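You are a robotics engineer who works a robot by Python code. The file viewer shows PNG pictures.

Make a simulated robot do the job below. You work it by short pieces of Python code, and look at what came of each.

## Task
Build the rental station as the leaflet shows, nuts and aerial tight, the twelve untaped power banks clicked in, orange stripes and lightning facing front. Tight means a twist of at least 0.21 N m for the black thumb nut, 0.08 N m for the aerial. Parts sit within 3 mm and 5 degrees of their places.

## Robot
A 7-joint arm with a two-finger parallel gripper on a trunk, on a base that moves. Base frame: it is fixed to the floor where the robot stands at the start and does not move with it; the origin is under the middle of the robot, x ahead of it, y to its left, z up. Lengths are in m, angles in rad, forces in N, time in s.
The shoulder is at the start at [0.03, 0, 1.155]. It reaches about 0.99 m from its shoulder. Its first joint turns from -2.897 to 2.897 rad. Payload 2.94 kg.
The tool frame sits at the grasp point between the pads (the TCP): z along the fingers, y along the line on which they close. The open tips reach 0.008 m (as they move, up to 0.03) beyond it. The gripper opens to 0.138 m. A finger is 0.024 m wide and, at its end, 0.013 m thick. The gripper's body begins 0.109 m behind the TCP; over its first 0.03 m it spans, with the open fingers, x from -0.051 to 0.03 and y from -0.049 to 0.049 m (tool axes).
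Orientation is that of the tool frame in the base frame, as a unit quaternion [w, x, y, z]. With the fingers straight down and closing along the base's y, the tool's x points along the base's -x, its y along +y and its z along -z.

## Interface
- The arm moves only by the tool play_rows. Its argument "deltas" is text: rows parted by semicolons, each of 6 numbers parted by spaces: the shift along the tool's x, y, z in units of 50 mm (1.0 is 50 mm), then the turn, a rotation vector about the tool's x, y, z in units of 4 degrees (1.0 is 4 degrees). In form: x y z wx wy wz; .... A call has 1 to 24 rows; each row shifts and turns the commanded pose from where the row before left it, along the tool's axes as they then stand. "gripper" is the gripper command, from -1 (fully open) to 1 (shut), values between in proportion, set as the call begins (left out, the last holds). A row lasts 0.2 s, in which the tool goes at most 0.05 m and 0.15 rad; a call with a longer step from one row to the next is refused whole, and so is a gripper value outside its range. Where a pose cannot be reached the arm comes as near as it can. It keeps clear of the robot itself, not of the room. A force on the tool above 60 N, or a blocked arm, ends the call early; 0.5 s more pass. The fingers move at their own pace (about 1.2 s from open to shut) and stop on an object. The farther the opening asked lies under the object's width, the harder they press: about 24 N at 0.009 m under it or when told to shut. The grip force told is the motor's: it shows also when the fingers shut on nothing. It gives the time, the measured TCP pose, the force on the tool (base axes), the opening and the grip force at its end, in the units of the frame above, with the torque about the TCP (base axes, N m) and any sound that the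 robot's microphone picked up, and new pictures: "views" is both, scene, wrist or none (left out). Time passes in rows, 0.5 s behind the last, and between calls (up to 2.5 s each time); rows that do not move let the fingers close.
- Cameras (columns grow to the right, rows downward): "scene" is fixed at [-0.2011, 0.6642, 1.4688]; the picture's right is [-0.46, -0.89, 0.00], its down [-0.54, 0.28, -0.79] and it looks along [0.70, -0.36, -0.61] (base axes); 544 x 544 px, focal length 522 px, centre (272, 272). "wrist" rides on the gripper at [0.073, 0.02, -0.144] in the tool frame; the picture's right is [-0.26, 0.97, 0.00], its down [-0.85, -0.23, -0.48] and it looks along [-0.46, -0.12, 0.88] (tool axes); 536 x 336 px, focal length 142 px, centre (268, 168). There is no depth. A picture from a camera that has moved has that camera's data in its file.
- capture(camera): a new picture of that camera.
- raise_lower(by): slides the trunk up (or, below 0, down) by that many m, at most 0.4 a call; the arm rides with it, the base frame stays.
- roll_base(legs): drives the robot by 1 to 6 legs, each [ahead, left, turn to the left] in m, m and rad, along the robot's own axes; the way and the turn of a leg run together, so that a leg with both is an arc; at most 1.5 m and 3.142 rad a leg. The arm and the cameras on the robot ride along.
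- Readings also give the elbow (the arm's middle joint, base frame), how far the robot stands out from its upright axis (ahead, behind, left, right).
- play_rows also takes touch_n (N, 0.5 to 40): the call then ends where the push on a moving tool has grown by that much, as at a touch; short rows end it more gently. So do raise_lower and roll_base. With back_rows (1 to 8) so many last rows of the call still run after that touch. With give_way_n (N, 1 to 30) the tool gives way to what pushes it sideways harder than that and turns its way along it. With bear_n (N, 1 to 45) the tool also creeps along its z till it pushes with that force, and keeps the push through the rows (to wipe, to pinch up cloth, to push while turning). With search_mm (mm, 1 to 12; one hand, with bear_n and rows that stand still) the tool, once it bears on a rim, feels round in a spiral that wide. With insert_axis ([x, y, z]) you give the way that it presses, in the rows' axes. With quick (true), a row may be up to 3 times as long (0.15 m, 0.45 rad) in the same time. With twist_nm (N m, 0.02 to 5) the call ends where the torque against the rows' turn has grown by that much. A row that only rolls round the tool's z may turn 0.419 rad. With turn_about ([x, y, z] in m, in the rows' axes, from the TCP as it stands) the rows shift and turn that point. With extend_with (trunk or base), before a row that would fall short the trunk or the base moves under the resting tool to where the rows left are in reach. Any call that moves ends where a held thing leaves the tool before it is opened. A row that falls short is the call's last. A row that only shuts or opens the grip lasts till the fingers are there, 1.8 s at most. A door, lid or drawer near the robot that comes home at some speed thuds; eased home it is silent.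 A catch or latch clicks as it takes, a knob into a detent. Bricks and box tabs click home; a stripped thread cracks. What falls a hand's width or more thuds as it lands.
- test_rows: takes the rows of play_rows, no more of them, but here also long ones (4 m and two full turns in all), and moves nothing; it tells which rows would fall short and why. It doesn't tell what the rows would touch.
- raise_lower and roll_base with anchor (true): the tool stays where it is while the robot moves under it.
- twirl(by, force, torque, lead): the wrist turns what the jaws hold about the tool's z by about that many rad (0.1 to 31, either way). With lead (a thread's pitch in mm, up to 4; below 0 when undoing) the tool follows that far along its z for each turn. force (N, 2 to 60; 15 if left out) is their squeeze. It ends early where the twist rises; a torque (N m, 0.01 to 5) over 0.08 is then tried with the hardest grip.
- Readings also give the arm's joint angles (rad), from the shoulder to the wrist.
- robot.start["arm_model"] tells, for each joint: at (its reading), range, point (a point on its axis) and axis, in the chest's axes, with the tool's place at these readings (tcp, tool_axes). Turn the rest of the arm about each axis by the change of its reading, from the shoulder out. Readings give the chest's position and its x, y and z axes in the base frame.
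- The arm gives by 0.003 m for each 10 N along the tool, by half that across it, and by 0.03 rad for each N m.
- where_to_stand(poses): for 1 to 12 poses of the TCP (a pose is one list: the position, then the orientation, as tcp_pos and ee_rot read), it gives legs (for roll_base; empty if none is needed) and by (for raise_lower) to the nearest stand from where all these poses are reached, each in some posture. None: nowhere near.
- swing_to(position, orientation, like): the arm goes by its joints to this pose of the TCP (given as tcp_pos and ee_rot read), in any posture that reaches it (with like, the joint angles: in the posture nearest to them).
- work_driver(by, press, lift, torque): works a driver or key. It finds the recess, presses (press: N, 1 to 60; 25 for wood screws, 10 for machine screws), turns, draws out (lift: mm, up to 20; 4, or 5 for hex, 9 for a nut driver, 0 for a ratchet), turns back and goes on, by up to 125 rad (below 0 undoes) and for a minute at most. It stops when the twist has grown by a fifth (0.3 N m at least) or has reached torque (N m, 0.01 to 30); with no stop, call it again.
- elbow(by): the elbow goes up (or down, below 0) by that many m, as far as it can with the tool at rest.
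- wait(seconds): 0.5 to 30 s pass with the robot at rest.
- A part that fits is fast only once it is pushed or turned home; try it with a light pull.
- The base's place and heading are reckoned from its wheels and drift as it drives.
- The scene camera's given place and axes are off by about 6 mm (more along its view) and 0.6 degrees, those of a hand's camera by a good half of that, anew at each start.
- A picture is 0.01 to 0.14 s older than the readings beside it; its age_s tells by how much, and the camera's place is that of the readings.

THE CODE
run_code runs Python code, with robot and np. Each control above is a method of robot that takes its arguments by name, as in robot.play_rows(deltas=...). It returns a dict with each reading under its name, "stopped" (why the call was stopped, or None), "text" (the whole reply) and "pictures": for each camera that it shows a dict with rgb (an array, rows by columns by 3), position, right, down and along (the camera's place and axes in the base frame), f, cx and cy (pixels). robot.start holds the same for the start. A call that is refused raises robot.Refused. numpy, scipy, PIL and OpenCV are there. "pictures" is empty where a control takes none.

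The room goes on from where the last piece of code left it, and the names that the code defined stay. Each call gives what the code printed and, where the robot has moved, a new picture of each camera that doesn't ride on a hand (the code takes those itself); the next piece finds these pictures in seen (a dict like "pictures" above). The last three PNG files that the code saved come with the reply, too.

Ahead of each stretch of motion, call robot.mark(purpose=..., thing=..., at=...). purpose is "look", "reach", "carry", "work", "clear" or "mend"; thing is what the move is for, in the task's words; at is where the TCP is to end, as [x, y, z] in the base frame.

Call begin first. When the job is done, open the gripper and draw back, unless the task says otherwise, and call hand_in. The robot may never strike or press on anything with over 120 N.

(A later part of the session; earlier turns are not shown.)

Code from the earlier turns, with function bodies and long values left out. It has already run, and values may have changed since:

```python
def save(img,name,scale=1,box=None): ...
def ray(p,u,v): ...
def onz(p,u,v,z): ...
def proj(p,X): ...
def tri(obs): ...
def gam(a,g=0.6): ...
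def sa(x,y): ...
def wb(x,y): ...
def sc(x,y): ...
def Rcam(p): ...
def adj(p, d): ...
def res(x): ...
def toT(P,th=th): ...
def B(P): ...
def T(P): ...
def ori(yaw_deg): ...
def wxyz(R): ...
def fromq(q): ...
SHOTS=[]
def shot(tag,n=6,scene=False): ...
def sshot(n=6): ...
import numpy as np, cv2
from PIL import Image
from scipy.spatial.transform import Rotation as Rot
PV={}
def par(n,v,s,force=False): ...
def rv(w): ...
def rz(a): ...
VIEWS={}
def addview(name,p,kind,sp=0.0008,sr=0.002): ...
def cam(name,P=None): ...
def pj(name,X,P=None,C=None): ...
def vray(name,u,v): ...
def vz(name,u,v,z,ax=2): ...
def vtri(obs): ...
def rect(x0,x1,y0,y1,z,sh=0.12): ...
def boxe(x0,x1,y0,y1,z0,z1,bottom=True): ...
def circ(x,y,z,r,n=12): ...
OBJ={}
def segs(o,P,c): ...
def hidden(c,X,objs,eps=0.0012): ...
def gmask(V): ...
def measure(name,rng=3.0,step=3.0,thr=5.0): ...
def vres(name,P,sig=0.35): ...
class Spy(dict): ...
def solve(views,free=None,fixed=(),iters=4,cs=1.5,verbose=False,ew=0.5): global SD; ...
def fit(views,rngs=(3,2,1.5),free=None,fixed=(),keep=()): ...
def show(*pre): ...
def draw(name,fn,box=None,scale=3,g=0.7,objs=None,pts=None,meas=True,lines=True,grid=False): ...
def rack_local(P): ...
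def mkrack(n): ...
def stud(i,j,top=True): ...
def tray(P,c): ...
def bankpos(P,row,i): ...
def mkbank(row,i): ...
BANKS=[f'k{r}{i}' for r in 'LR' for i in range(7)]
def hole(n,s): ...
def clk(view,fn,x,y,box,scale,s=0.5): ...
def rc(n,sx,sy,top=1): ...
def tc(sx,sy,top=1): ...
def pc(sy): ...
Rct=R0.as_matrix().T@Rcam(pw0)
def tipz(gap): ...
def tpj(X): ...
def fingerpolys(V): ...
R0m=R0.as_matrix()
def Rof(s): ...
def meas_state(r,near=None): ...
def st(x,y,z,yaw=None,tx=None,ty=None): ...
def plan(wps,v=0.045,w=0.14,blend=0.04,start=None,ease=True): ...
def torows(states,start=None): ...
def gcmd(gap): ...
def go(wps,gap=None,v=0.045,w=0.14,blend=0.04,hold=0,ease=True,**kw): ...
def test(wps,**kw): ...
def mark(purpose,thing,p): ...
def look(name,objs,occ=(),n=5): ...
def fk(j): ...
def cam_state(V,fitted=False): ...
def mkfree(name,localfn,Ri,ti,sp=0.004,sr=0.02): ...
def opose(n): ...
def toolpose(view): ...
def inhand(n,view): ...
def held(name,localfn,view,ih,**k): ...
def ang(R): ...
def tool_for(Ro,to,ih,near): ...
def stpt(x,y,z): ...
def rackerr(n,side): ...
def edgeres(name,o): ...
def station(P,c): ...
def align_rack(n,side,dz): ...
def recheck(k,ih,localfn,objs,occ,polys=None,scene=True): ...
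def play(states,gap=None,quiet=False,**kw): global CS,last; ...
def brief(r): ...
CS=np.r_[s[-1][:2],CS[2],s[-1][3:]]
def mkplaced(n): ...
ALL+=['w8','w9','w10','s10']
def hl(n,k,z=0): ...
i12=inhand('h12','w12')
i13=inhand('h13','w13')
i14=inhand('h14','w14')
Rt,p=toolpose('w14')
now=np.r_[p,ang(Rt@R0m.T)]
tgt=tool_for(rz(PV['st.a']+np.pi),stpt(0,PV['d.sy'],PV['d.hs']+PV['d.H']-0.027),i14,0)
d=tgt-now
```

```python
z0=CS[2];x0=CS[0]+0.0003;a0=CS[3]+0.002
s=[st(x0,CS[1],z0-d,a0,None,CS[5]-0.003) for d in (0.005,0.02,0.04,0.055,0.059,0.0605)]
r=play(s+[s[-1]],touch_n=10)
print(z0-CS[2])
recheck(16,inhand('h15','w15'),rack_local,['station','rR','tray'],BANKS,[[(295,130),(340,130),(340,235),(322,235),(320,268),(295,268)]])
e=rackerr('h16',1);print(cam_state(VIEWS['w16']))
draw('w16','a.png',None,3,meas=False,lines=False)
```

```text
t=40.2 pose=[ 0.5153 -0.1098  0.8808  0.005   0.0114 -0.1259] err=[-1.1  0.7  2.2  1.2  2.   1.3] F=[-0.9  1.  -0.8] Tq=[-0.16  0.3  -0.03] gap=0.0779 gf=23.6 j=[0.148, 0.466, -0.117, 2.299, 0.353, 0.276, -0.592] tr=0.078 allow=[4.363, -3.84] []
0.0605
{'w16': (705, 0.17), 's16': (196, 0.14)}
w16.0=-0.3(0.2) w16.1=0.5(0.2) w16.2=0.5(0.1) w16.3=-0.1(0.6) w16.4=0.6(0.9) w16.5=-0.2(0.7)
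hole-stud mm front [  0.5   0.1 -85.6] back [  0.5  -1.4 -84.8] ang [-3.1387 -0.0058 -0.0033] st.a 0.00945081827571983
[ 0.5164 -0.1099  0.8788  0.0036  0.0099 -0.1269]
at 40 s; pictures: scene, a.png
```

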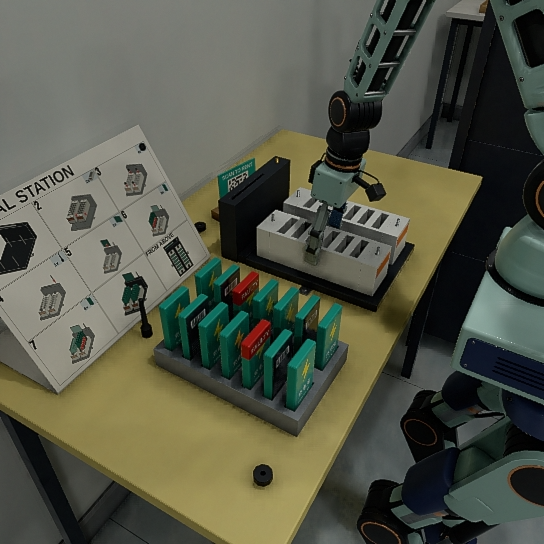

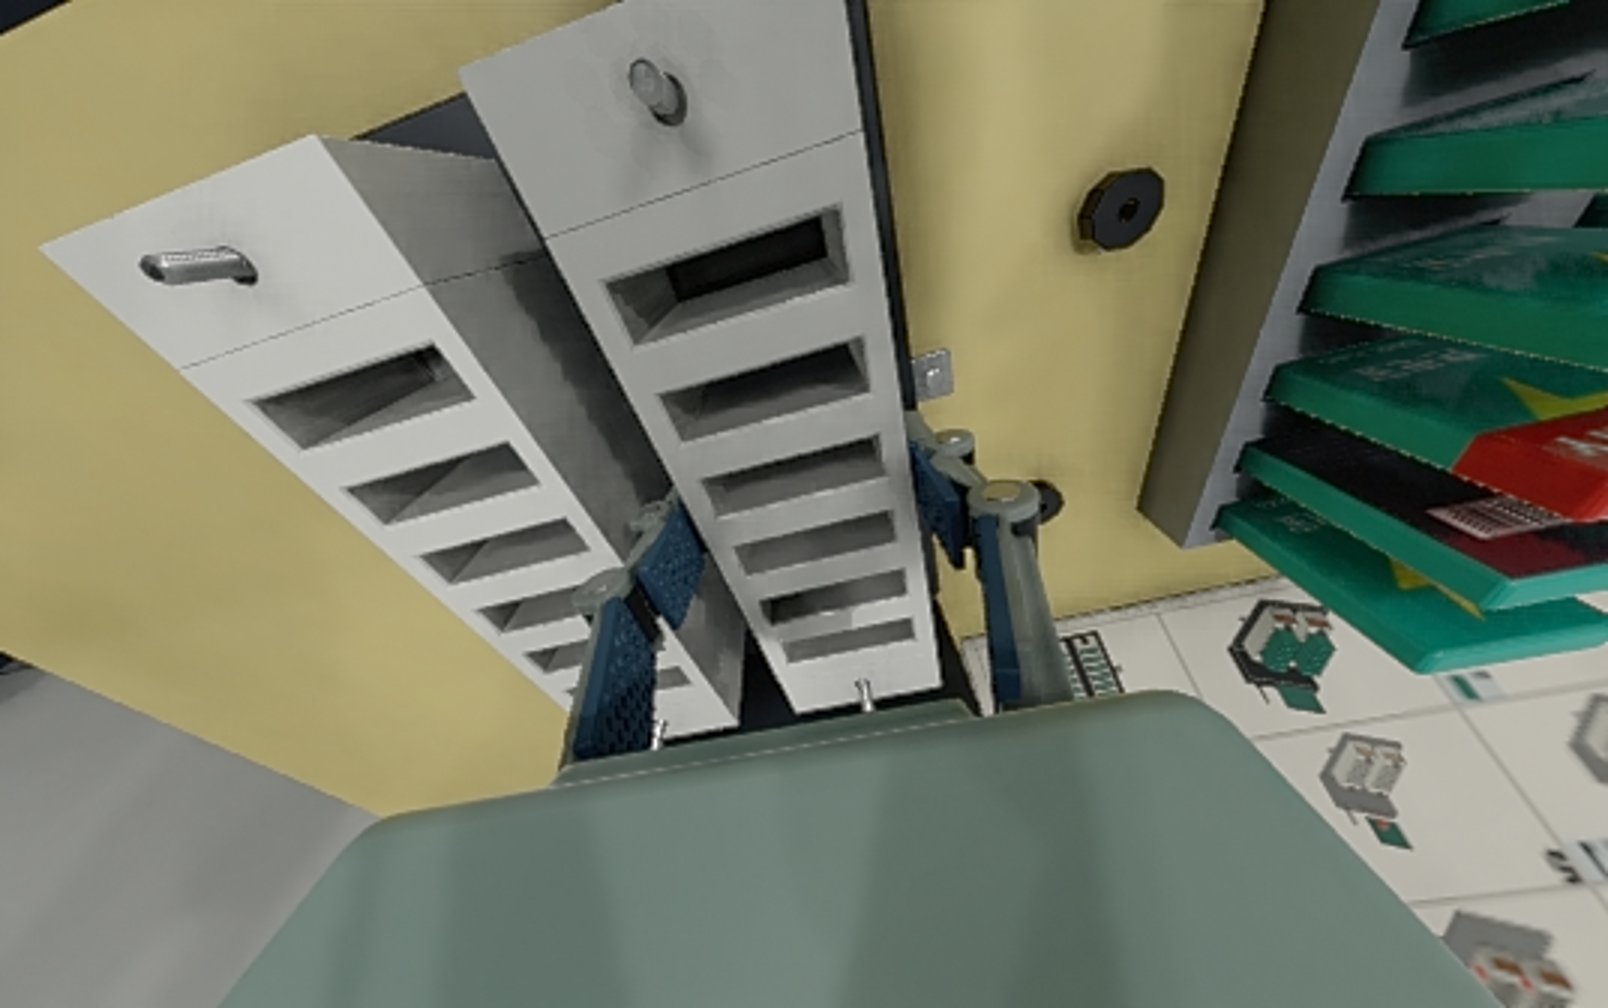

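```python
clk('w16',stud(-1,1),645,76,(0,0),3,0.4);clk('w16',stud(-1,-1),153,266,(0,0),3,0.5)
par('d.nr',0.0125,0.002);par('d.nh',0.013,0.003);par('d.nq',0.003,0.001)
def nut_edges(P,R,t,c,hole=True,both=False):
    cl=(c-t)@R;r=P['d.nr'];h=P['d.nh'];e=[];a0=np.arctan2(cl[1],cl[0]);dist=np.hypot(cl[0],cl[1])
    for k in range(20):
        a=a0+(k+0.5)*2*np.pi/20;near=dist*np.cos(a-a0)>r
        m=np.array([r*np.cos(a),r*np.sin(a),-h if near else 0]);tt=np.array([-np.sin(a),np.cos(a),0])*1e-4;e.append((m-tt,m+tt))
    return e
def mknut(n,x,y):
    par(n+'.x',x,0.01);par(n+'.y',y,0.01)
    def f(P,c):
        R=np.eye(3);t=np.array([P[n+'.x'],P[n+'.y'],P['zt']+P['d.nh']]);return R,t,nut_edges(P,R,t,c),[]
    OBJ[n]=f
for n,(v,u_,v_) in {'n1':('w2',683/3,22/3),'n2':('w12',1043/3,241/3),'n3':('w9',1027/3,100/3),'n4':('w4',1243/3,76/3)}.items():
    X=vz(v,u_,v_,PV['zt']+0.013);print(n,X);mknut(n,X[0],X[1])
use={'n1':['s0','w1','w2'],'n2':['w0','w1','w5','w7','w10','w11','w12','w15','w16'],'n3':['w0','w1','w5','w7','w9'],'n4':['s0','w1','w4']}
for n,vs in use.items():
    for v in vs: VIEWS[v]['objs']=VIEWS[v]['objs']+[n]
ALL+=['w11','s11','w12','s12','w15','s15','w16','s16']
fit(sorted(set(sum(use.values(),[]))),rngs=(2.5,2),free=['n1','n2','n3','n4','d.n'])
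fit(ALL,rngs=(1.5,));show('he','zt','st.','d.s','d.h','d.H','rR','n1','n2','n3','n4','d.n')
def crop(v,X,half=18,scale=8,g=0.6,**k):
    u=pj(v,X);b=(int(u[0])-half,int(u[1])-half,int(u[0])+half,int(u[1])+half);draw(v,'t.tmp.bmp',b,scale,g,**k);return Image.open('t.tmp.bmp').copy(),b
def sheet(items,fn,cols=5,**k):
    ims=[crop(v,X,**k)[0] for v,X in items];w,h=ims[0].size;S_=Image.new('RGB',(w*min(cols,len(ims)),h*((len(ims)+cols-1)//cols)))
    for i,im in enumerate(ims): S_.paste(im,((i%cols)*w,(i//cols)*h))
    S_.save(fn)
sheet([(v,opose(n)[1]) for n,vs in use.items() for v in vs],'a.png',meas=False)
```

```text
n1 [0.381  0.3449 0.8156]
n2 [0.4651 0.0414 0.8156]
n3 [0.6083 0.0154 0.8156]
n4 [ 0.8248 -0.1086  0.8156]
{'s0': (1578, 0.13), 'w0': (770, 0.15), 'w1': (1031, 0.14), 'w10': (571, 0.13), 'w11': (559, 0.13), 'w12': (611, 0.13), 'w15': (628, 0.13), 'w16': (731, 0.18), 'w2': (1303, 0.16), 'w4': (573, 0.11), 'w5': (833, 0.13), 'w7': (818, 0.15), 'w9': (467, 0.12)}
{'s0': (1584, 0.13), 'w0': (772, 0.14), 'w1': (1023, 0.13), 'w2': (1290, 0.16), 'w3': (369, 0.13), 'w4': (572, 0.11), 's4': (230, 0.1), 'w5': (829, 0.13), 's5': (201, 0.1), 'w6': (779, 0.13), 's6': (196, 0.09), 'w7': (815, 0.14), 's7': (200, 0.1), 'w8': (638, 0.18), 'w9': (466, 0.11), 'w10': (572, 0.11), 's10': (206, 0.14), 'w11': (563, 0.12), 's11': (204, 0.12), 'w12': (611, 0.11), 's12': (205, 0.13), 'w15': (628, 0.12), 's15': (208, 0.13), 'w16': (729, 0.14), 's16': (196, 0.11)}
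he0=0.7(0.3) he1=2.1(0.6) he2=0.4(1.0) he3=-1.4(0.7) he4=0.9(0.9) he5=-0.4(1.4) zt=802.4(1.1) st.x=517.8(0.3) st.y=-164.0(0.3) st.a=9.5(1.6) d.sx=113.0(0.1) d.sy=56.0(0.1) d.hs=105.2(0.2) d.hp=18.4(0.2) d.hw=139.4(0.2) d.slx=185.0(0.0) d.sly=35.0(0.0) d.sll=60.0(0.0) d.slw=3.0(0.0) d.H=69.5(0.1) rR.x=519.4(0.3) rR.y=-220.7(0.3) rR.a=7.4(1.7) rR.z=1.3(0.2) d.nr=12.5(0.1) d.nh=15.1(0.4) d.nq=3.0(0.0) n1.x=382.9(0.8) n1.y=343.8(0.7) n2.x=465.3(0.4) n2.y=41.1(0.4) n3.x=608.4(0.4) n3.y=16.2(0.4) n4.x=822.0(0.7) n4.y=-106.8(0.7)
at 40 s; pictures: a.png
```

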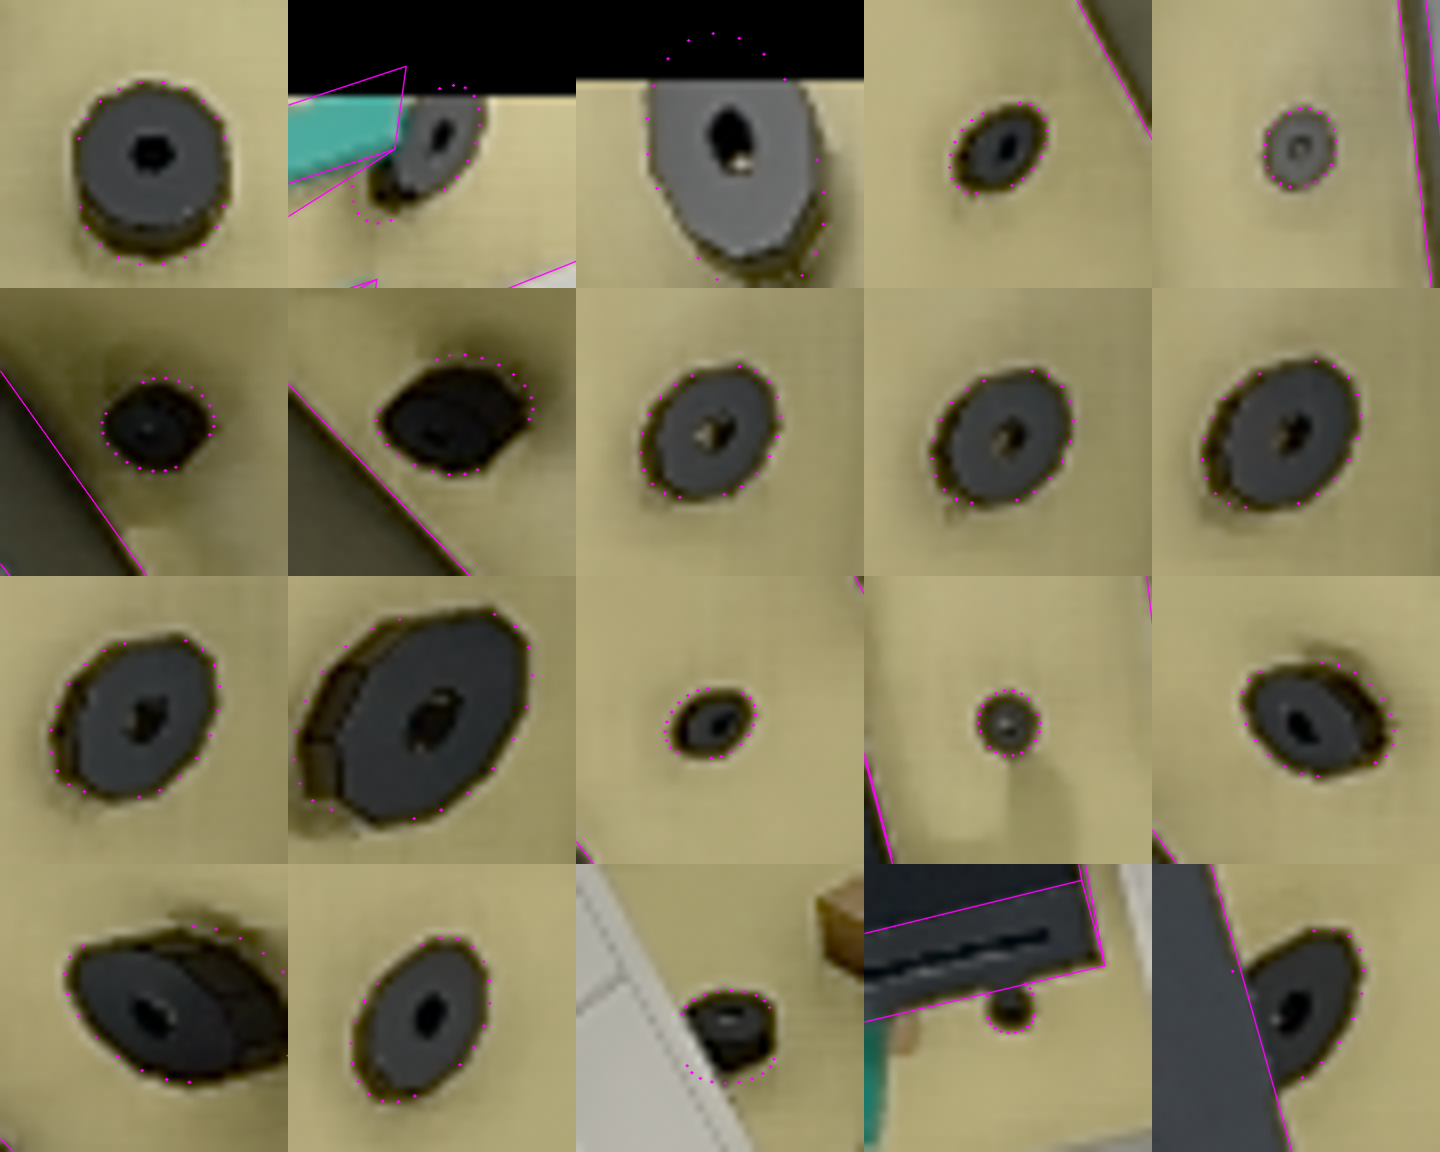

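```python
mark('clear','rack',[CS[0],CS[1],0.95])
r=play([CS],gap=0.092)
mark('reach','thumb nut',[PV['n2.x'],PV['n2.y'],0.836])
r=go([st(CS[0]-0.004,CS[1],0.935,None,0.005,-0.09)],v=0.035)
r=go([st(0.50,-0.07,0.958,0,0,0),st(PV['n2.x'],PV['n2.y']-0.002,0.958,0,0,0)],gap=0.044)
r=robot.raise_lower(by=-0.08);last=r;CS[2]-=0.08;brief(r)
par('rL.x',0.5178,0.002);par('rL.y',-0.1085,0.002);par('rL.a',0.005,0.01);par('rL.z',0.001,0.001);OBJ['rL']=mkplaced('rL')
look('w17',['station','rL','tray','n2','n3'],occ=BANKS+['rR']);fit(['w17'],rngs=(2.5,1.5),free=['w17.','rL.']);show('w17','rL');print(cam_state(VIEWS['w17']))
draw('w17','a.png',None,3,meas=False)
```

```text
t=41.2 pose=[ 0.5157 -0.1098  0.8811  0.005   0.0089 -0.1273] err=[-0.7  0.6  2.5  1.2 -0.5 -0. ] F=[-0.3  0.3 -0.2] Tq=[ 0.   -0.04  0.01] gap=0.0914 gf=0.0 j=[0.147, 0.464, -0.117, 2.299, 0.353, 0.274, -0.59] tr=0.078 allow=[4.363, -3.84] ['mean force: [-0.26, -0.32, -1.56]']
t=42.1 pose=[ 0.513  -0.1091  0.9342  0.0045  0.006  -0.0871] err=[ 0.5  1.3 -0.8  0.7  1.   2.9] F=[ 0.1  0.  -0.1] Tq=[-0.01  0.01  0.  ] gap=0.0914 gf=0.0 j=[0.023, 0.333, -0.246, 2.267, 0.232, 0.476, -0.463] tr=0.078 allow=[4.363, -3.84] []
t=43.6 pose=[ 0.4633  0.0415  0.9596  0.0014 -0.0027  0.005 ] err=[-2.   2.4  1.6  1.4 -2.7  5. ] F=[-1.1 -0.8 -0.4] Tq=[ 0.02 -0.   -0.01] gap=0.0435 gf=0.1 j=[-0.393, 0.206, -0.208, 2.339, 0.07, 0.606, 0.127] tr=0.078 allow=[3.84, -3.316] []
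t=45.1 pose=[ 0.4639  0.0417  0.8795  0.0058 -0.0008  0.0044] err=[-1.4  2.6  1.5  5.8 -0.8  4.4] F=[-0.5 -0.8 -0.2] Tq=[ 0.02 -0.    0.01] gap=0.0435 gf=0.0 j=[-0.41, 0.204, -0.229, 2.339, 0.082, 0.609, 0.112] tr=0.158 allow=None []
{'w17': (375, 0.1)}
rL.x=518.0(0.2) rL.y=-108.4(0.4) rL.a=2.3(2.6) rL.z=0.7(0.4) w17.0=0.4(0.3) w17.1=-0.1(0.3) w17.2=-1.0(0.2) w17.3=0.1(1.0) w17.4=-0.2(1.4) w17.5=0.3(0.5)
[ 0.464   0.0418  0.8795  0.0037 -0.0001  0.0038]
at 45 s; pictures: scene, a.png
```

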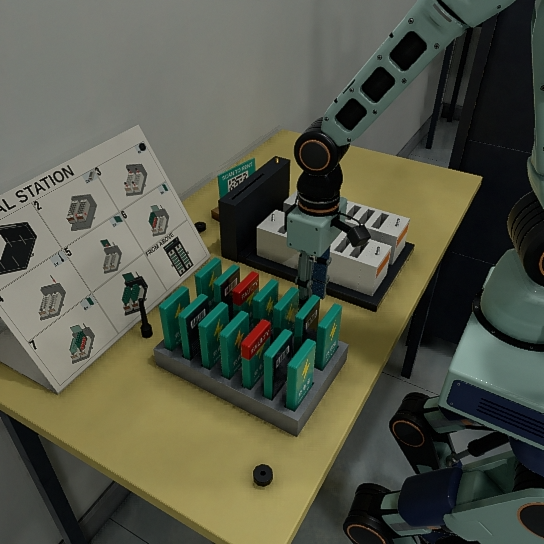

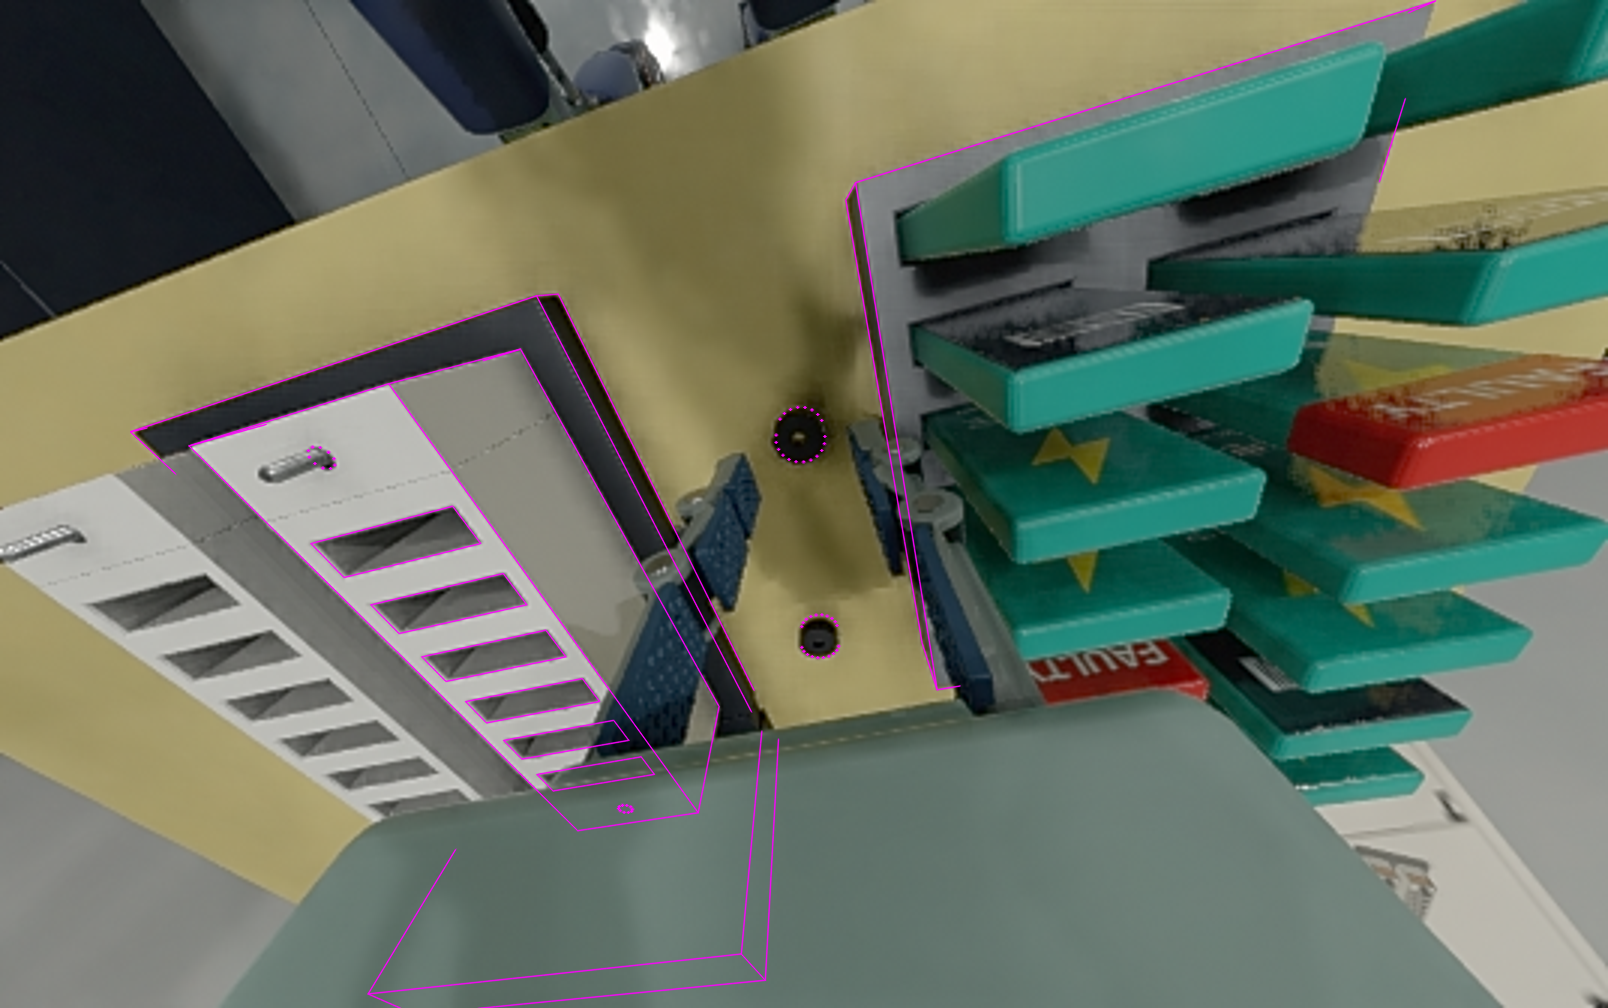

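```python
ALL+=['w17'];fit(ALL,rngs=(1.5,));show('he','zt','st.','n2','n3','rL','w17')
Rt,p=toolpose('w17');print(p,ang(Rt@R0m.T))
fp=[p+Rt@np.array([x,s*y,z]) for s in (-1,1) for x in (-.012,.012) for y in (0.02175,) for z in (0.029,)]+[p+Rt@np.array([0.012,s*0.035,0.029]) for s in (-1,1)]
draw('w17','a.png',(220,120,320,210),12,0.6,pts=fp,meas=False,lines=False)
draw('w7','b.png',(60,75,110,100),24,0.8,meas=False,lines=False)
draw('w16','c.png',(40,75,95,102),22,0.8,meas=False,lines=False)
```

```text
{'s0': (1582, 0.13), 'w0': (773, 0.13), 'w1': (1025, 0.13), 'w2': (1289, 0.16), 'w3': (367, 0.13), 'w4': (571, 0.11), 's4': (230, 0.1), 'w5': (824, 0.13), 's5': (201, 0.1), 'w6': (776, 0.13), 's6': (196, 0.09), 'w7': (812, 0.14), 's7': (201, 0.1), 'w8': (639, 0.18), 'w9': (466, 0.11), 'w10': (572, 0.11), 's10': (205, 0.14), 'w11': (562, 0.12), 's11': (201, 0.11), 'w12': (612, 0.11), 's12': (207, 0.13), 'w15': (630, 0.12), 's15': (207, 0.13), 'w16': (730, 0.14), 's16': (197, 0.11), 'w17': (375, 0.1)}
he0=0.7(0.3) he1=2.1(0.6) he2=0.5(1.0) he3=-1.4(0.6) he4=1.0(0.9) he5=-0.5(1.4) zt=802.4(1.1) st.x=517.8(0.3) st.y=-164.0(0.2) st.a=9.6(1.5) n2.x=465.4(0.4) n2.y=41.0(0.4) n3.x=608.4(0.4) n3.y=15.9(0.4) rL.x=517.9(0.3) rL.y=-108.4(0.4) rL.a=2.5(3.0) rL.z=0.8(0.4) w17.0=0.3(0.4) w17.1=-0.0(0.4) w17.2=-0.9(0.3) w17.3=0.0(1.1) w17.4=-0.3(1.5) w17.5=0.4(0.8)
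[0.4643 0.0418 0.8787] [ 0.0041 -0.0001  0.0035]
at 45 s; pictures: a.png, b.png, c.png
```

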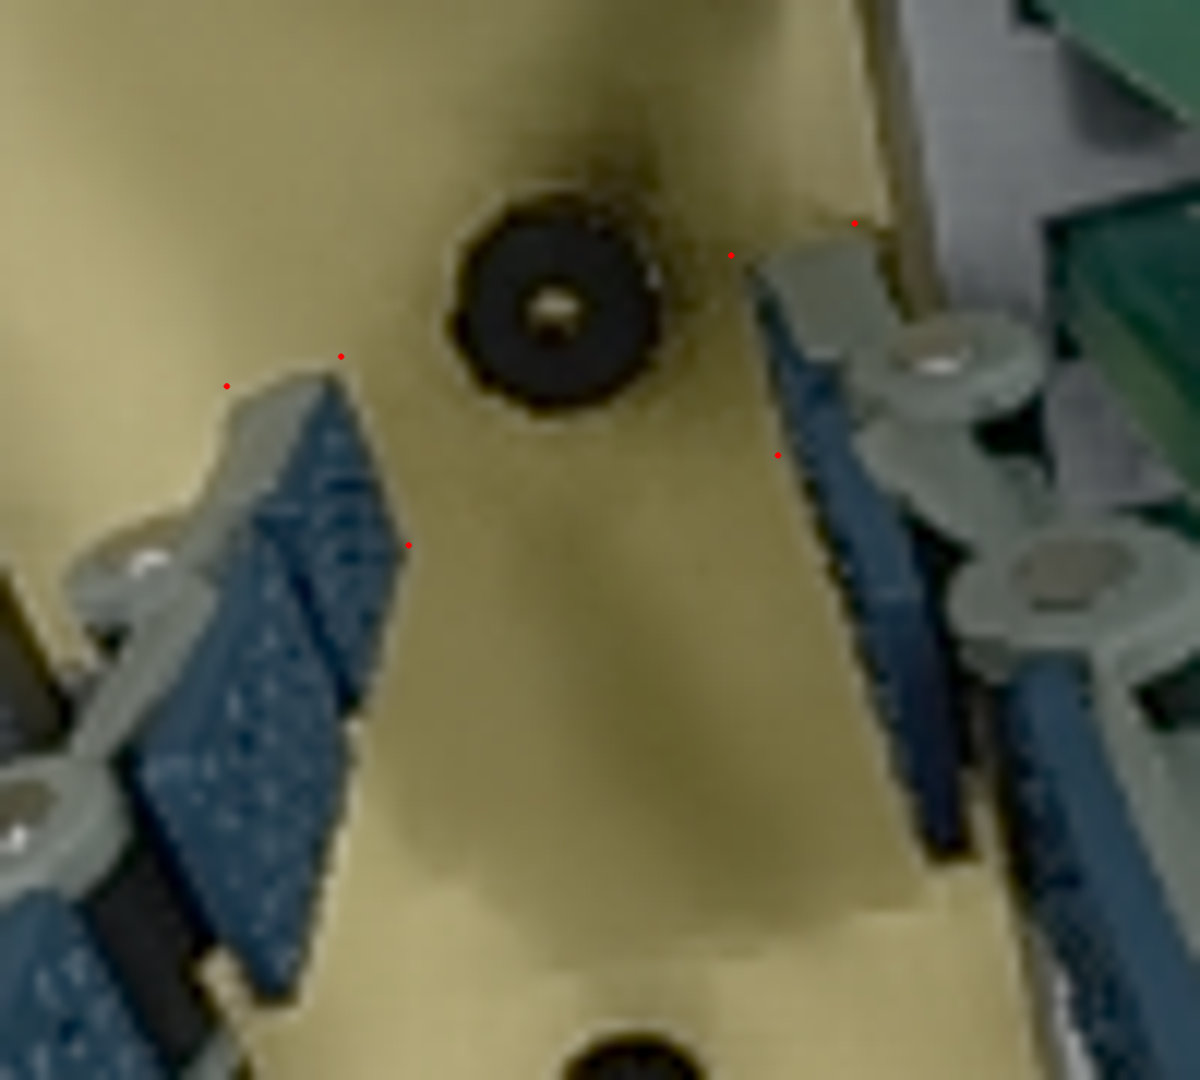

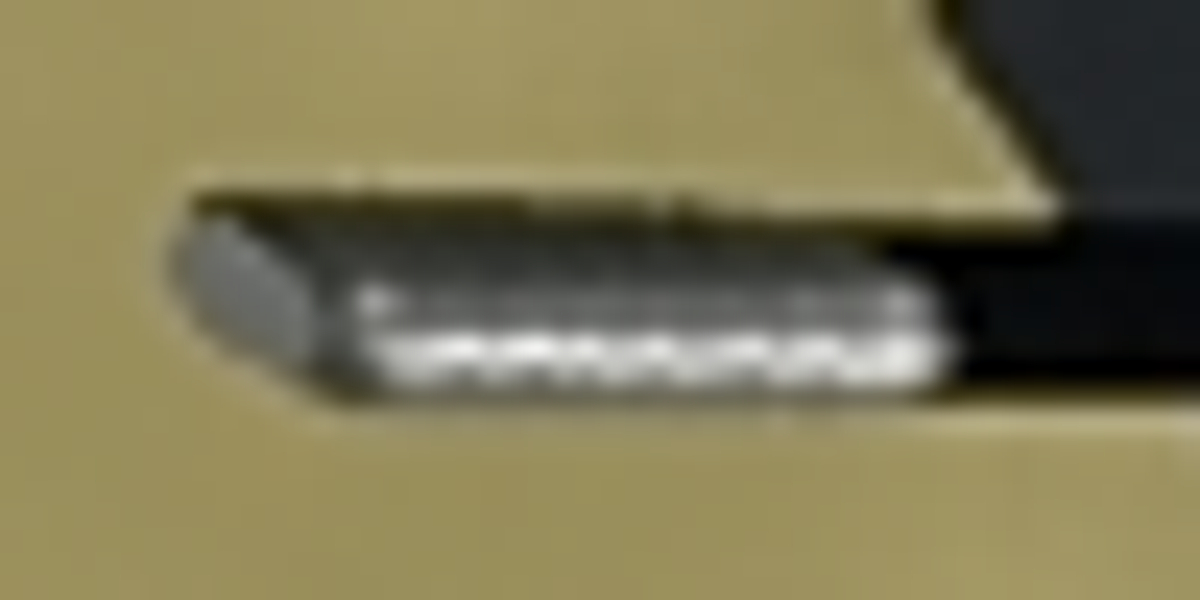

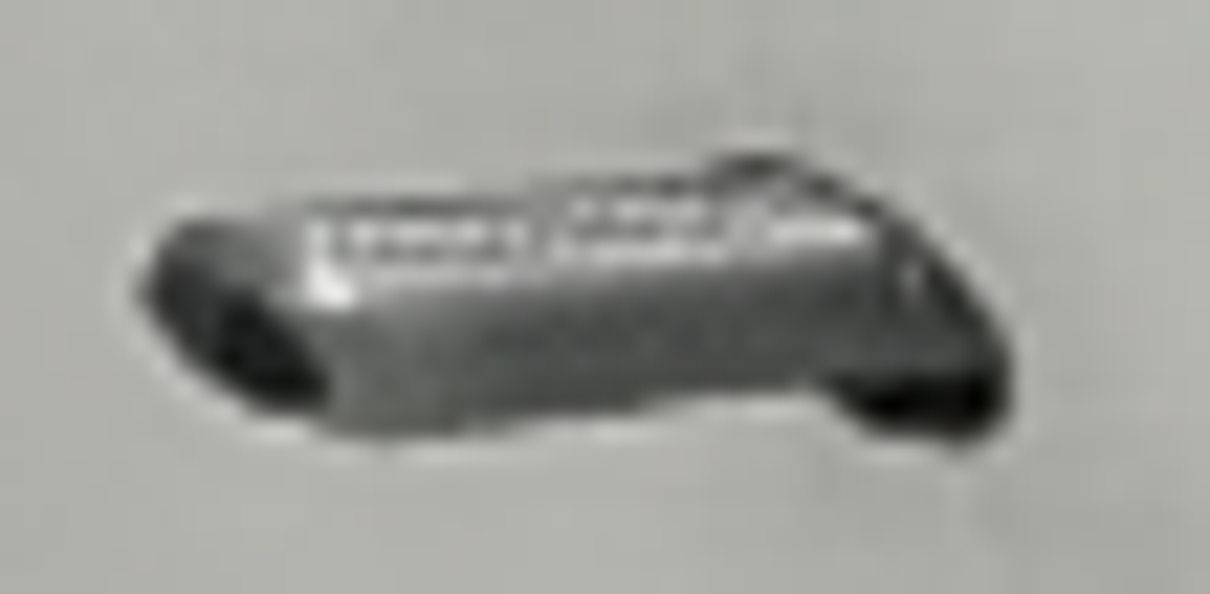

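```python
print(np.linalg.norm(pj('w7',stud(1,1)(PV))-pj('w7',stud(1,1)(PV)-[0,0,0.001])),np.linalg.norm(pj('w7',stud(1,1)(PV))-pj('w7',stud(1,1)(PV)-[0,0,0.016])))
def tstate(view):
    Rt,p=toolpose(view);a=ang(Rt@R0m.T);a[0]+=2*np.pi*np.round((VIEWS[view]['cs'][3]-a[0])/(2*np.pi));return np.r_[p,a]
now=tstate('w17');OFF=CS-now;print('OFF',OFF*1000)
ZN=PV['zt']+0.032
r=go([st(PV['n2.x']+OFF[0],PV['n2.y']+OFF[1],ZN+OFF[2],0,0,-0.002)],v=0.03)
r=play([CS],gap=0.0)
look('w18',['station','rL','tray','n3'],occ=BANKS+['rR']);fit(['w18'],rngs=(2,1.5),free=['w18.']);show('w18');print(tstate('w18'))
draw('w18','a.png',(220,110,320,200),12,0.5,meas=False,objs=['n2'])
```

```text
1.7333266855084806 24.498857424484743
OFF [ 0.9975 -2.6228 -0.6887 -4.0844  0.0717 -3.5455]
t=45.9 pose=[ 0.4661  0.0403  0.835   0.0039  0.0019 -0.0006] err=[-0.2  1.9  1.3  3.9  1.9  1.4] F=[ 0.8 -0.1 -0.3] Tq=[ 0.    0.   -0.01] gap=0.0435 gf=0.0 j=[-0.37, 0.326, -0.194, 2.36, 0.143, 0.464, 0.051] tr=0.158 allow=[3.84, -4.189] []
t=46.6 pose=[ 0.4656  0.0403  0.8352  0.0039  0.0038 -0.0011] err=[-0.7  1.9  1.5  3.9  3.8  0.9] F=[-1.1  0.6 -0.2] Tq=[ 0.02 -0.01  0.02] gap=0.0271 gf=24.1 j=[-0.368, 0.325, -0.194, 2.361, 0.143, 0.464, 0.051] tr=0.158 allow=[3.84, -4.189] ['mean force: [0.13, -0.12, -0.03]']
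{'w18': (351, 0.14)}
w18.0=-0.8(0.2) w18.1=0.0(0.2) w18.2=-0.6(0.1) w18.3=0.5(0.8) w18.4=-1.0(1.0) w18.5=-0.6(0.5)
[ 0.4659  0.0409  0.8341  0.0038  0.0022 -0.0004]
at 47 s; pictures: scene, a.png
```

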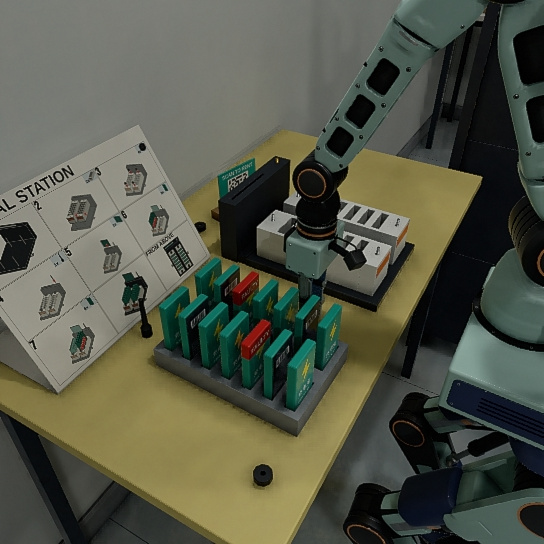

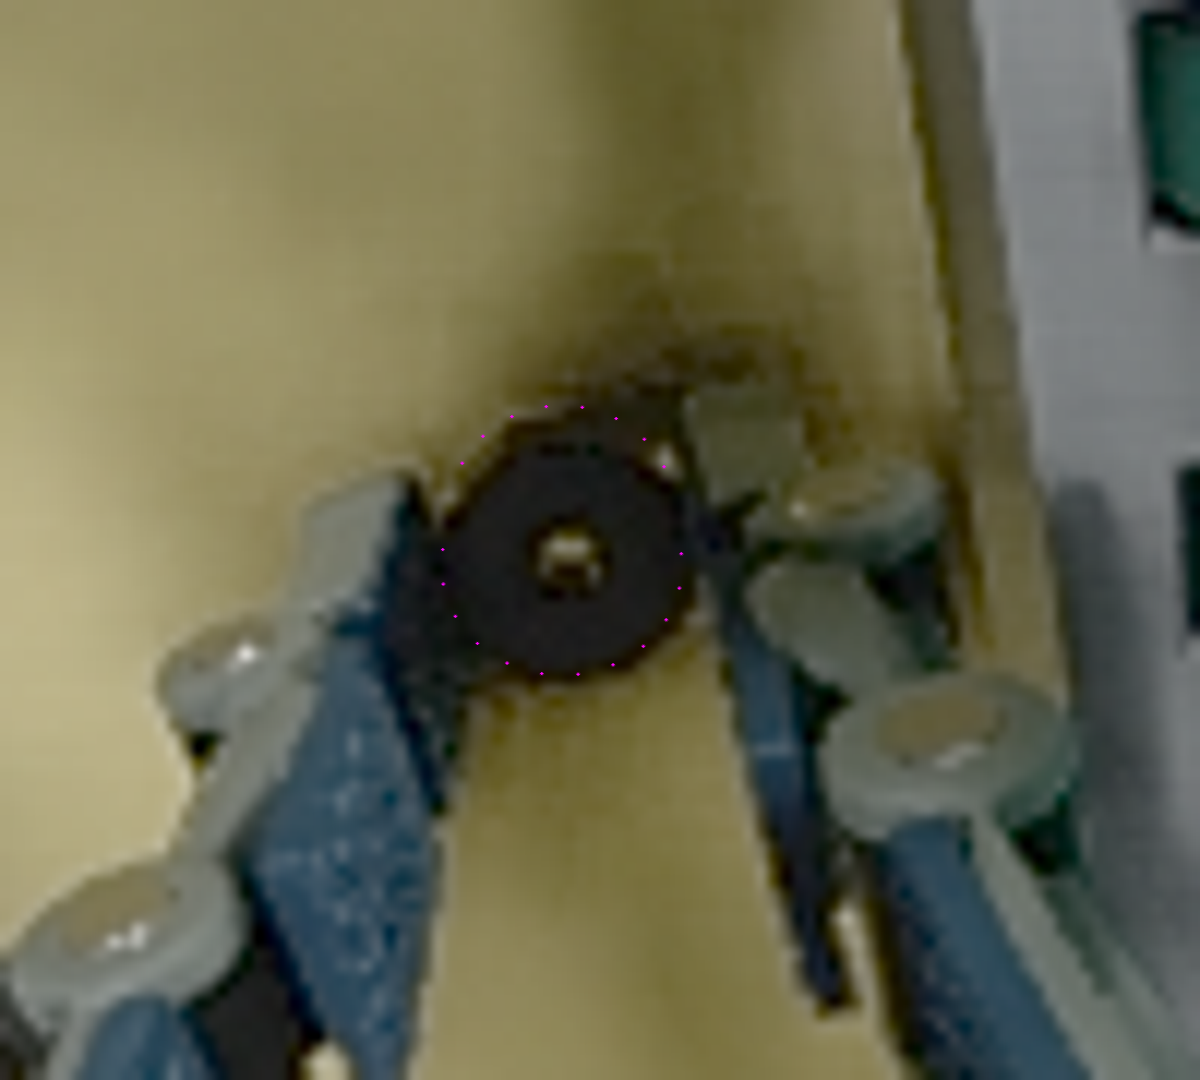

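```python
def in_tool(view,u,v,zt_):
    Rt,p=toolpose(view);c,d=vray(view,u,v);c=Rt.T@(c-p);d=Rt.T@d;return c+d*(zt_-c[2])/d[2]
ntop=tstate('w18')[2]-PV['zt']-PV['d.nh'];nin=in_tool('w18',267.3,157.1,ntop);print(nin)
nbot=ntop+PV['d.nh']
OFF=CS-tstate('w18');OFF[3:]=0
def over(S,dz,nin,nbot,yaw=0.0):
    s=np.r_[S[:2],S[2]+dz+nbot,yaw,0,0];s[:2]-=(Rof(s)@nin)[:2];return s
S=stud(-1,1)(PV);tgt=over(S,0.004,nin,nbot)+OFF;print(S,tgt)
mark('carry','thumb nut',tgt)
r=go([st(CS[0],CS[1],0.962,0,0,0),st(tgt[0],tgt[1],0.962,0,0,0),tgt],blend=0.04)
look('w19',['station','rL','rR','tray'],occ=BANKS);fit(['w19'],rngs=(2.5,1.5),free=['w19.']);show('w19');print(tstate('w19'))
Rt,p=toolpose('w19');print('nut axis - stud',(p+Rt@np.r_[nin[:2],nbot]-S)*1000)
draw('w19','a.png',(220,100,320,190),12,0.6,meas=False,pts=[S,p+Rt@nin])
```

```text
[0.0008 0.0008 0.0165]
[ 0.4042 -0.1091  0.9076] [ 0.4055 -0.1123  0.9429  0.      0.      0.    ]
t=48.6 pose=[ 0.4068 -0.1098  0.9449  0.0039  0.0044  0.0008] err=[1.3 2.5 2.  3.9 4.4 0.8] F=[ 0.6  0.2 -0.8] Tq=[-0.02  0.01 -0.01] gap=0.0271 gf=23.7 j=[-0.185, -0.091, -0.485, 2.421, -0.054, 0.803, -0.267] tr=0.158 allow=[3.316, -2.793] []
{'w19': (422, 0.19)}
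w19.0=0.7(0.3) w19.1=0.3(0.4) w19.2=0.2(0.2) w19.3=0.6(1.1) w19.4=1.0(1.3) w19.5=-0.8(0.5)
[ 0.4063 -0.1108  0.9439  0.0034  0.0034  0.0034]
nut axis - stud [ 1.1571 -0.8063  4.5567]
at 49 s; pictures: scene, a.png
```

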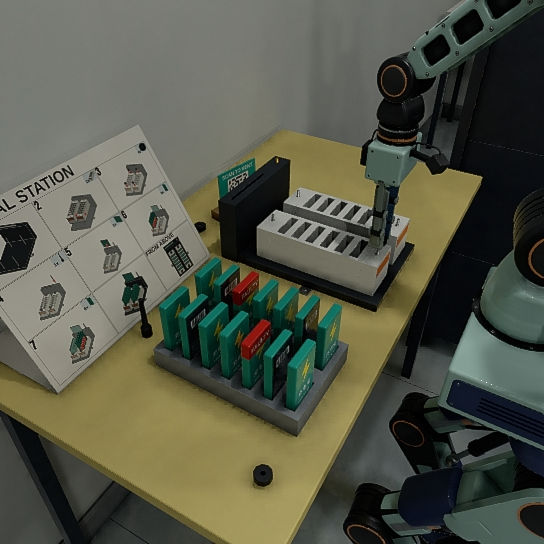

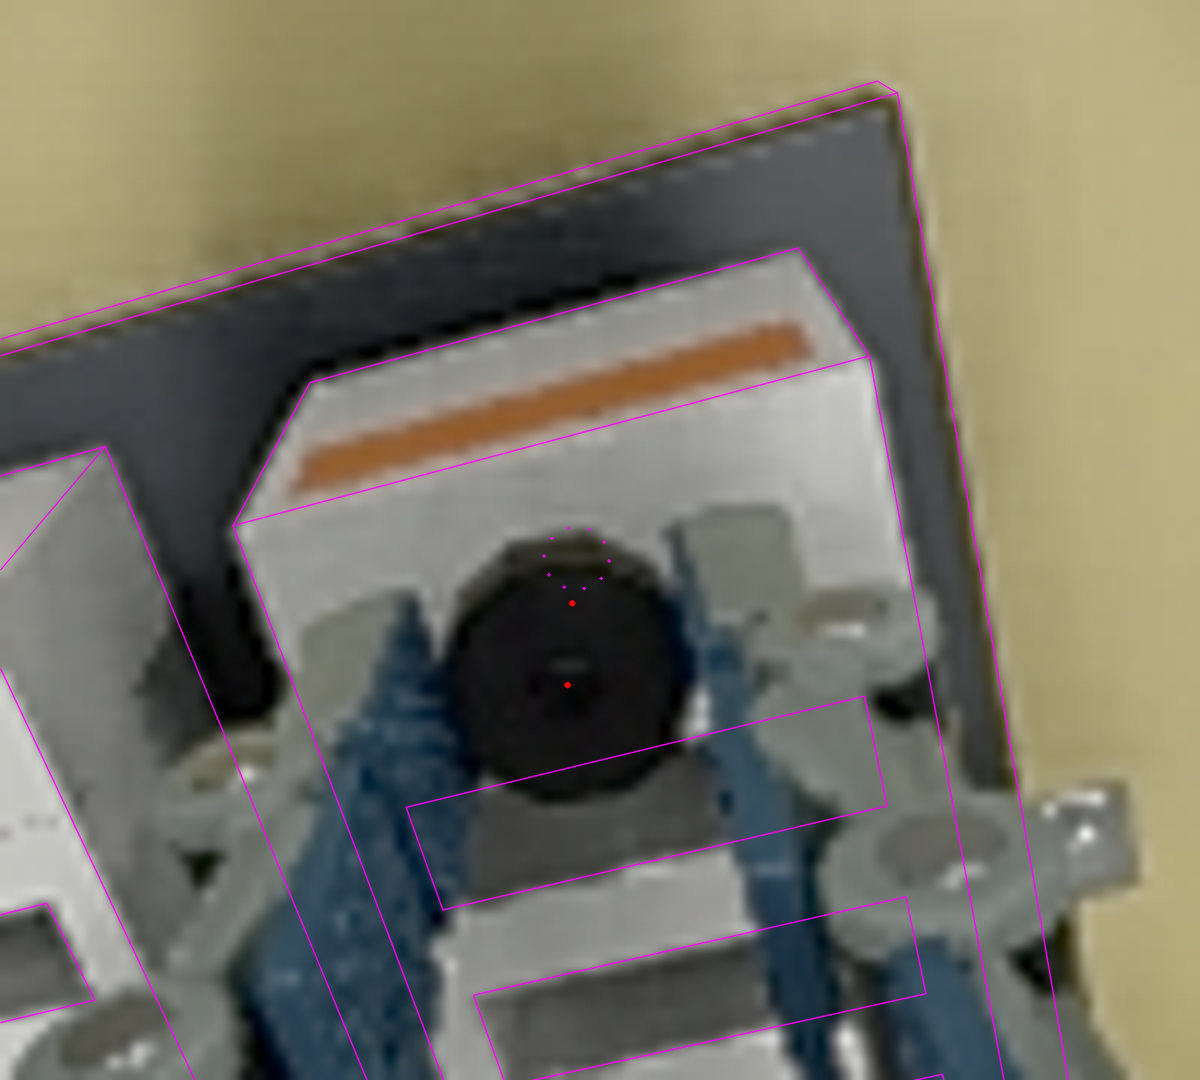

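```python
A_=np.array([np.r_[fromq(p['q']).as_matrix().T@(p['position']-p['tcp']),Rot.from_matrix(fromq(p['q']).as_matrix().T@Rcam(p)@Rct.T).as_rotvec()] for p in SHOTS]);print(A_.mean(0),A_.std(0))
z0=CS[2];x0=CS[0]-0.0012;y0=CS[1]+0.0008
s=[st(x0,y0,z0-d,0,-0.002,-0.002) for d in (0.0015,0.003,0.005,0.007,0.009,0.011,0.013,0.015,0.017,0.019)]
r=play(s,touch_n=3)
print(z0-CS[2])
def nutstate(k,S):
    look(f'w{k}',['station','rL','rR','tray'],occ=BANKS);fit([f'w{k}'],rngs=(2.5,1.5),free=[f'w{k}.'])
    Rt,p=toolpose(f'w{k}');print('nut bottom - stud tip',(p+Rt@np.r_[nin[:2],nbot]-S)*1000,tstate(f'w{k}'))
    draw(f'w{k}','a.png',(220,100,320,190),10,0.5,meas=False,lines=False,pts=[S,p+Rt@nin])
    V=addview(f's{k}',sshot(),'s');u=pj(f's{k}',S);draw(f's{k}','b.png',(int(u[0])-35,int(u[1])-40,int(u[0])+35,int(u[1])+25),12,0.6,lines=False,pts=[S])
nutstate(20,S)
```

```text
[ 0.0726  0.0199 -0.1438  0.0005  0.0001  0.0003] [0.0009 0.0011 0.001  0.0013 0.0015 0.0013]
t=51.0 pose=[ 0.405  -0.1099  0.9298  0.0058  0.0008 -0.0044] err=[ 0.7  1.6  0.   5.8  2.8 -2.4] F=[3.4 0.2 0.3] Tq=[-0.   -0.02  0.02] gap=0.0271 gf=23.7 j=[-0.183, -0.061, -0.49, 2.452, -0.038, 0.74, -0.284] tr=0.159 allow=[3.316, -2.793] ["stopped in row 10: the force on the tool changed by as much as was asked; the commanded pose now lies on the row's line, as far along as the tool got"]
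0.01310015346724791
{'w20': (418, 0.18)}
nut bottom - stud tip [ -0.2422   0.1634 -10.5835] [ 0.4047 -0.1097  0.9287  0.0034  0.0004 -0.0033]
at 51 s; pictures: scene, a.png, b.png
```

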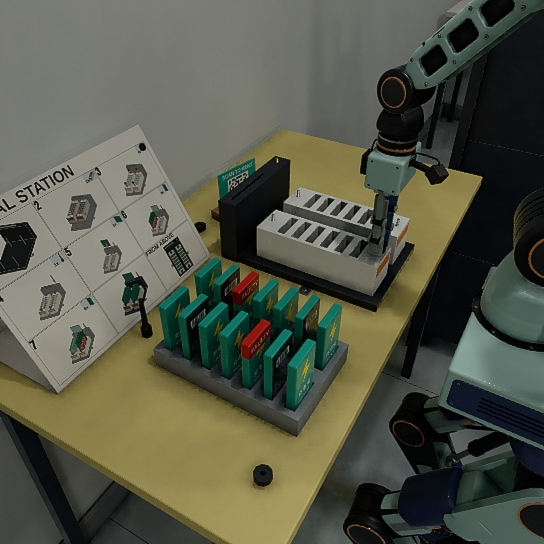

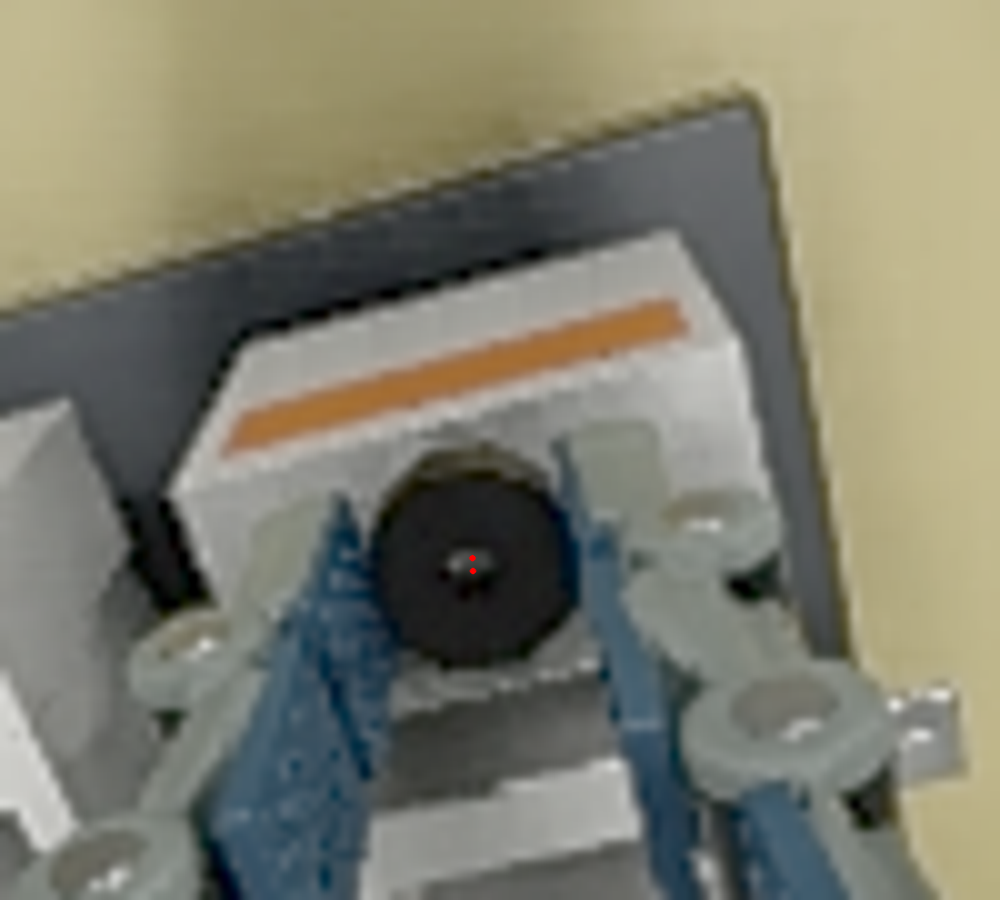

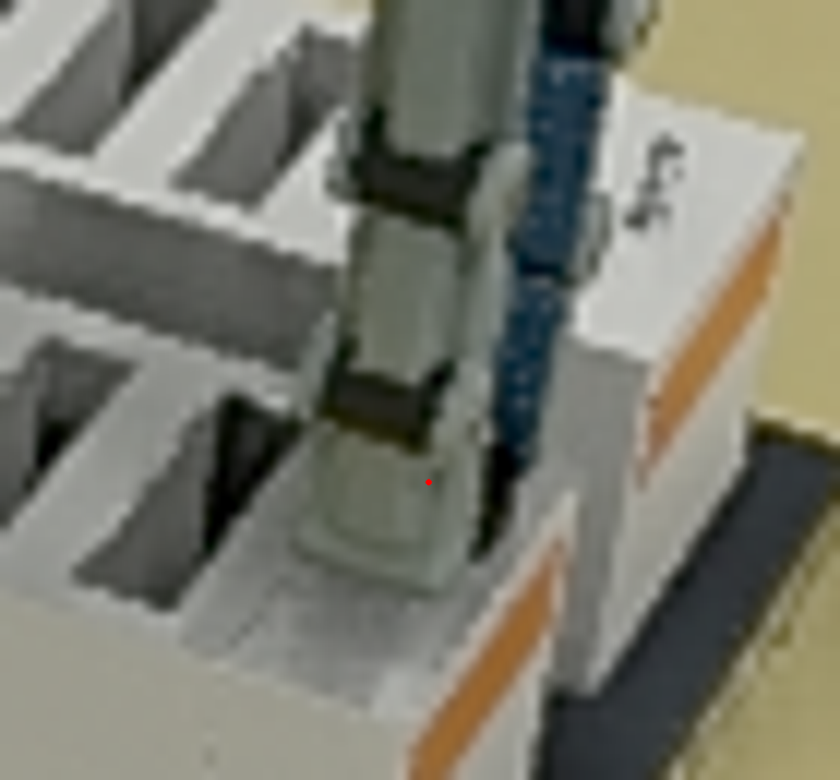

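```python
mark('work','thumb nut',[S[0],S[1],0.923])
r=play([st(CS[0]+0.0005,CS[1],CS[2]-0.001)]*2)
r=robot.twirl(by=31,force=15,torque=0.3,lead=1.0);last=r;print(r['text'])
CS=meas_state(r,CS[3]);print(CS)
nutstate(21,S)
```

```text
t=51.5 pose=[ 0.405  -0.1099  0.9298  0.0058  0.0008 -0.0044] err=[ 0.2  1.6  1.   5.8  2.8 -2.4] F=[ 1.3 -1.3  0.2] Tq=[ 0.04 -0.04  0.  ] gap=0.0271 gf=23.7 j=[-0.183, -0.059, -0.49, 2.45, -0.038, 0.74, -0.283] tr=0.159 allow=[3.316, -2.793] []
time_s: 110.2
tcp_pos: [0.3991, 0.1253, 0.9271]
ee_rot: [0.003, 0.931, 0.365, -0.001]
wrist_force: [0.1, 0.3, 1.0]
mean force: [0.29, -0.13, 0.06]
wrist_torque: [0.01, 0.0, -0.02]
finger_gap: 0.0413
gripper_force: 0.0
joint angles: [-0.131, -0.049, -0.429, 2.452, -0.042, 0.733, 2.693]
elbow: [0.1511, 0.0528, 1.4367]
trunk travel left (down, up): [-0.295, 0.158]
robot x, y, heading: [0.1076, 0.0417, 0.573]
stands out: [0.393, 0.283, 0.283, 0.283]
chest position: [0.1055, 0.0401, 1.0744]
chest axes: [[0.8438, 0.5366, 0.0], [-0.5366, 0.8438, 0.0], [0.0, 0.0, 1.0]]
fingers rolled: 18.675
strokes: 7
[ 0.4038 -0.1091  0.9271 -2.9624 -0.0055  0.0031]
{'w21': (569, 0.18)}
nut bottom - stud tip [  0.6505  -0.4795 -13.3864] [ 0.404  -0.1087  0.9259 -2.9611 -0.0075  0.001 ]
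at 110 s; pictures: scene, a.png, b.png
```

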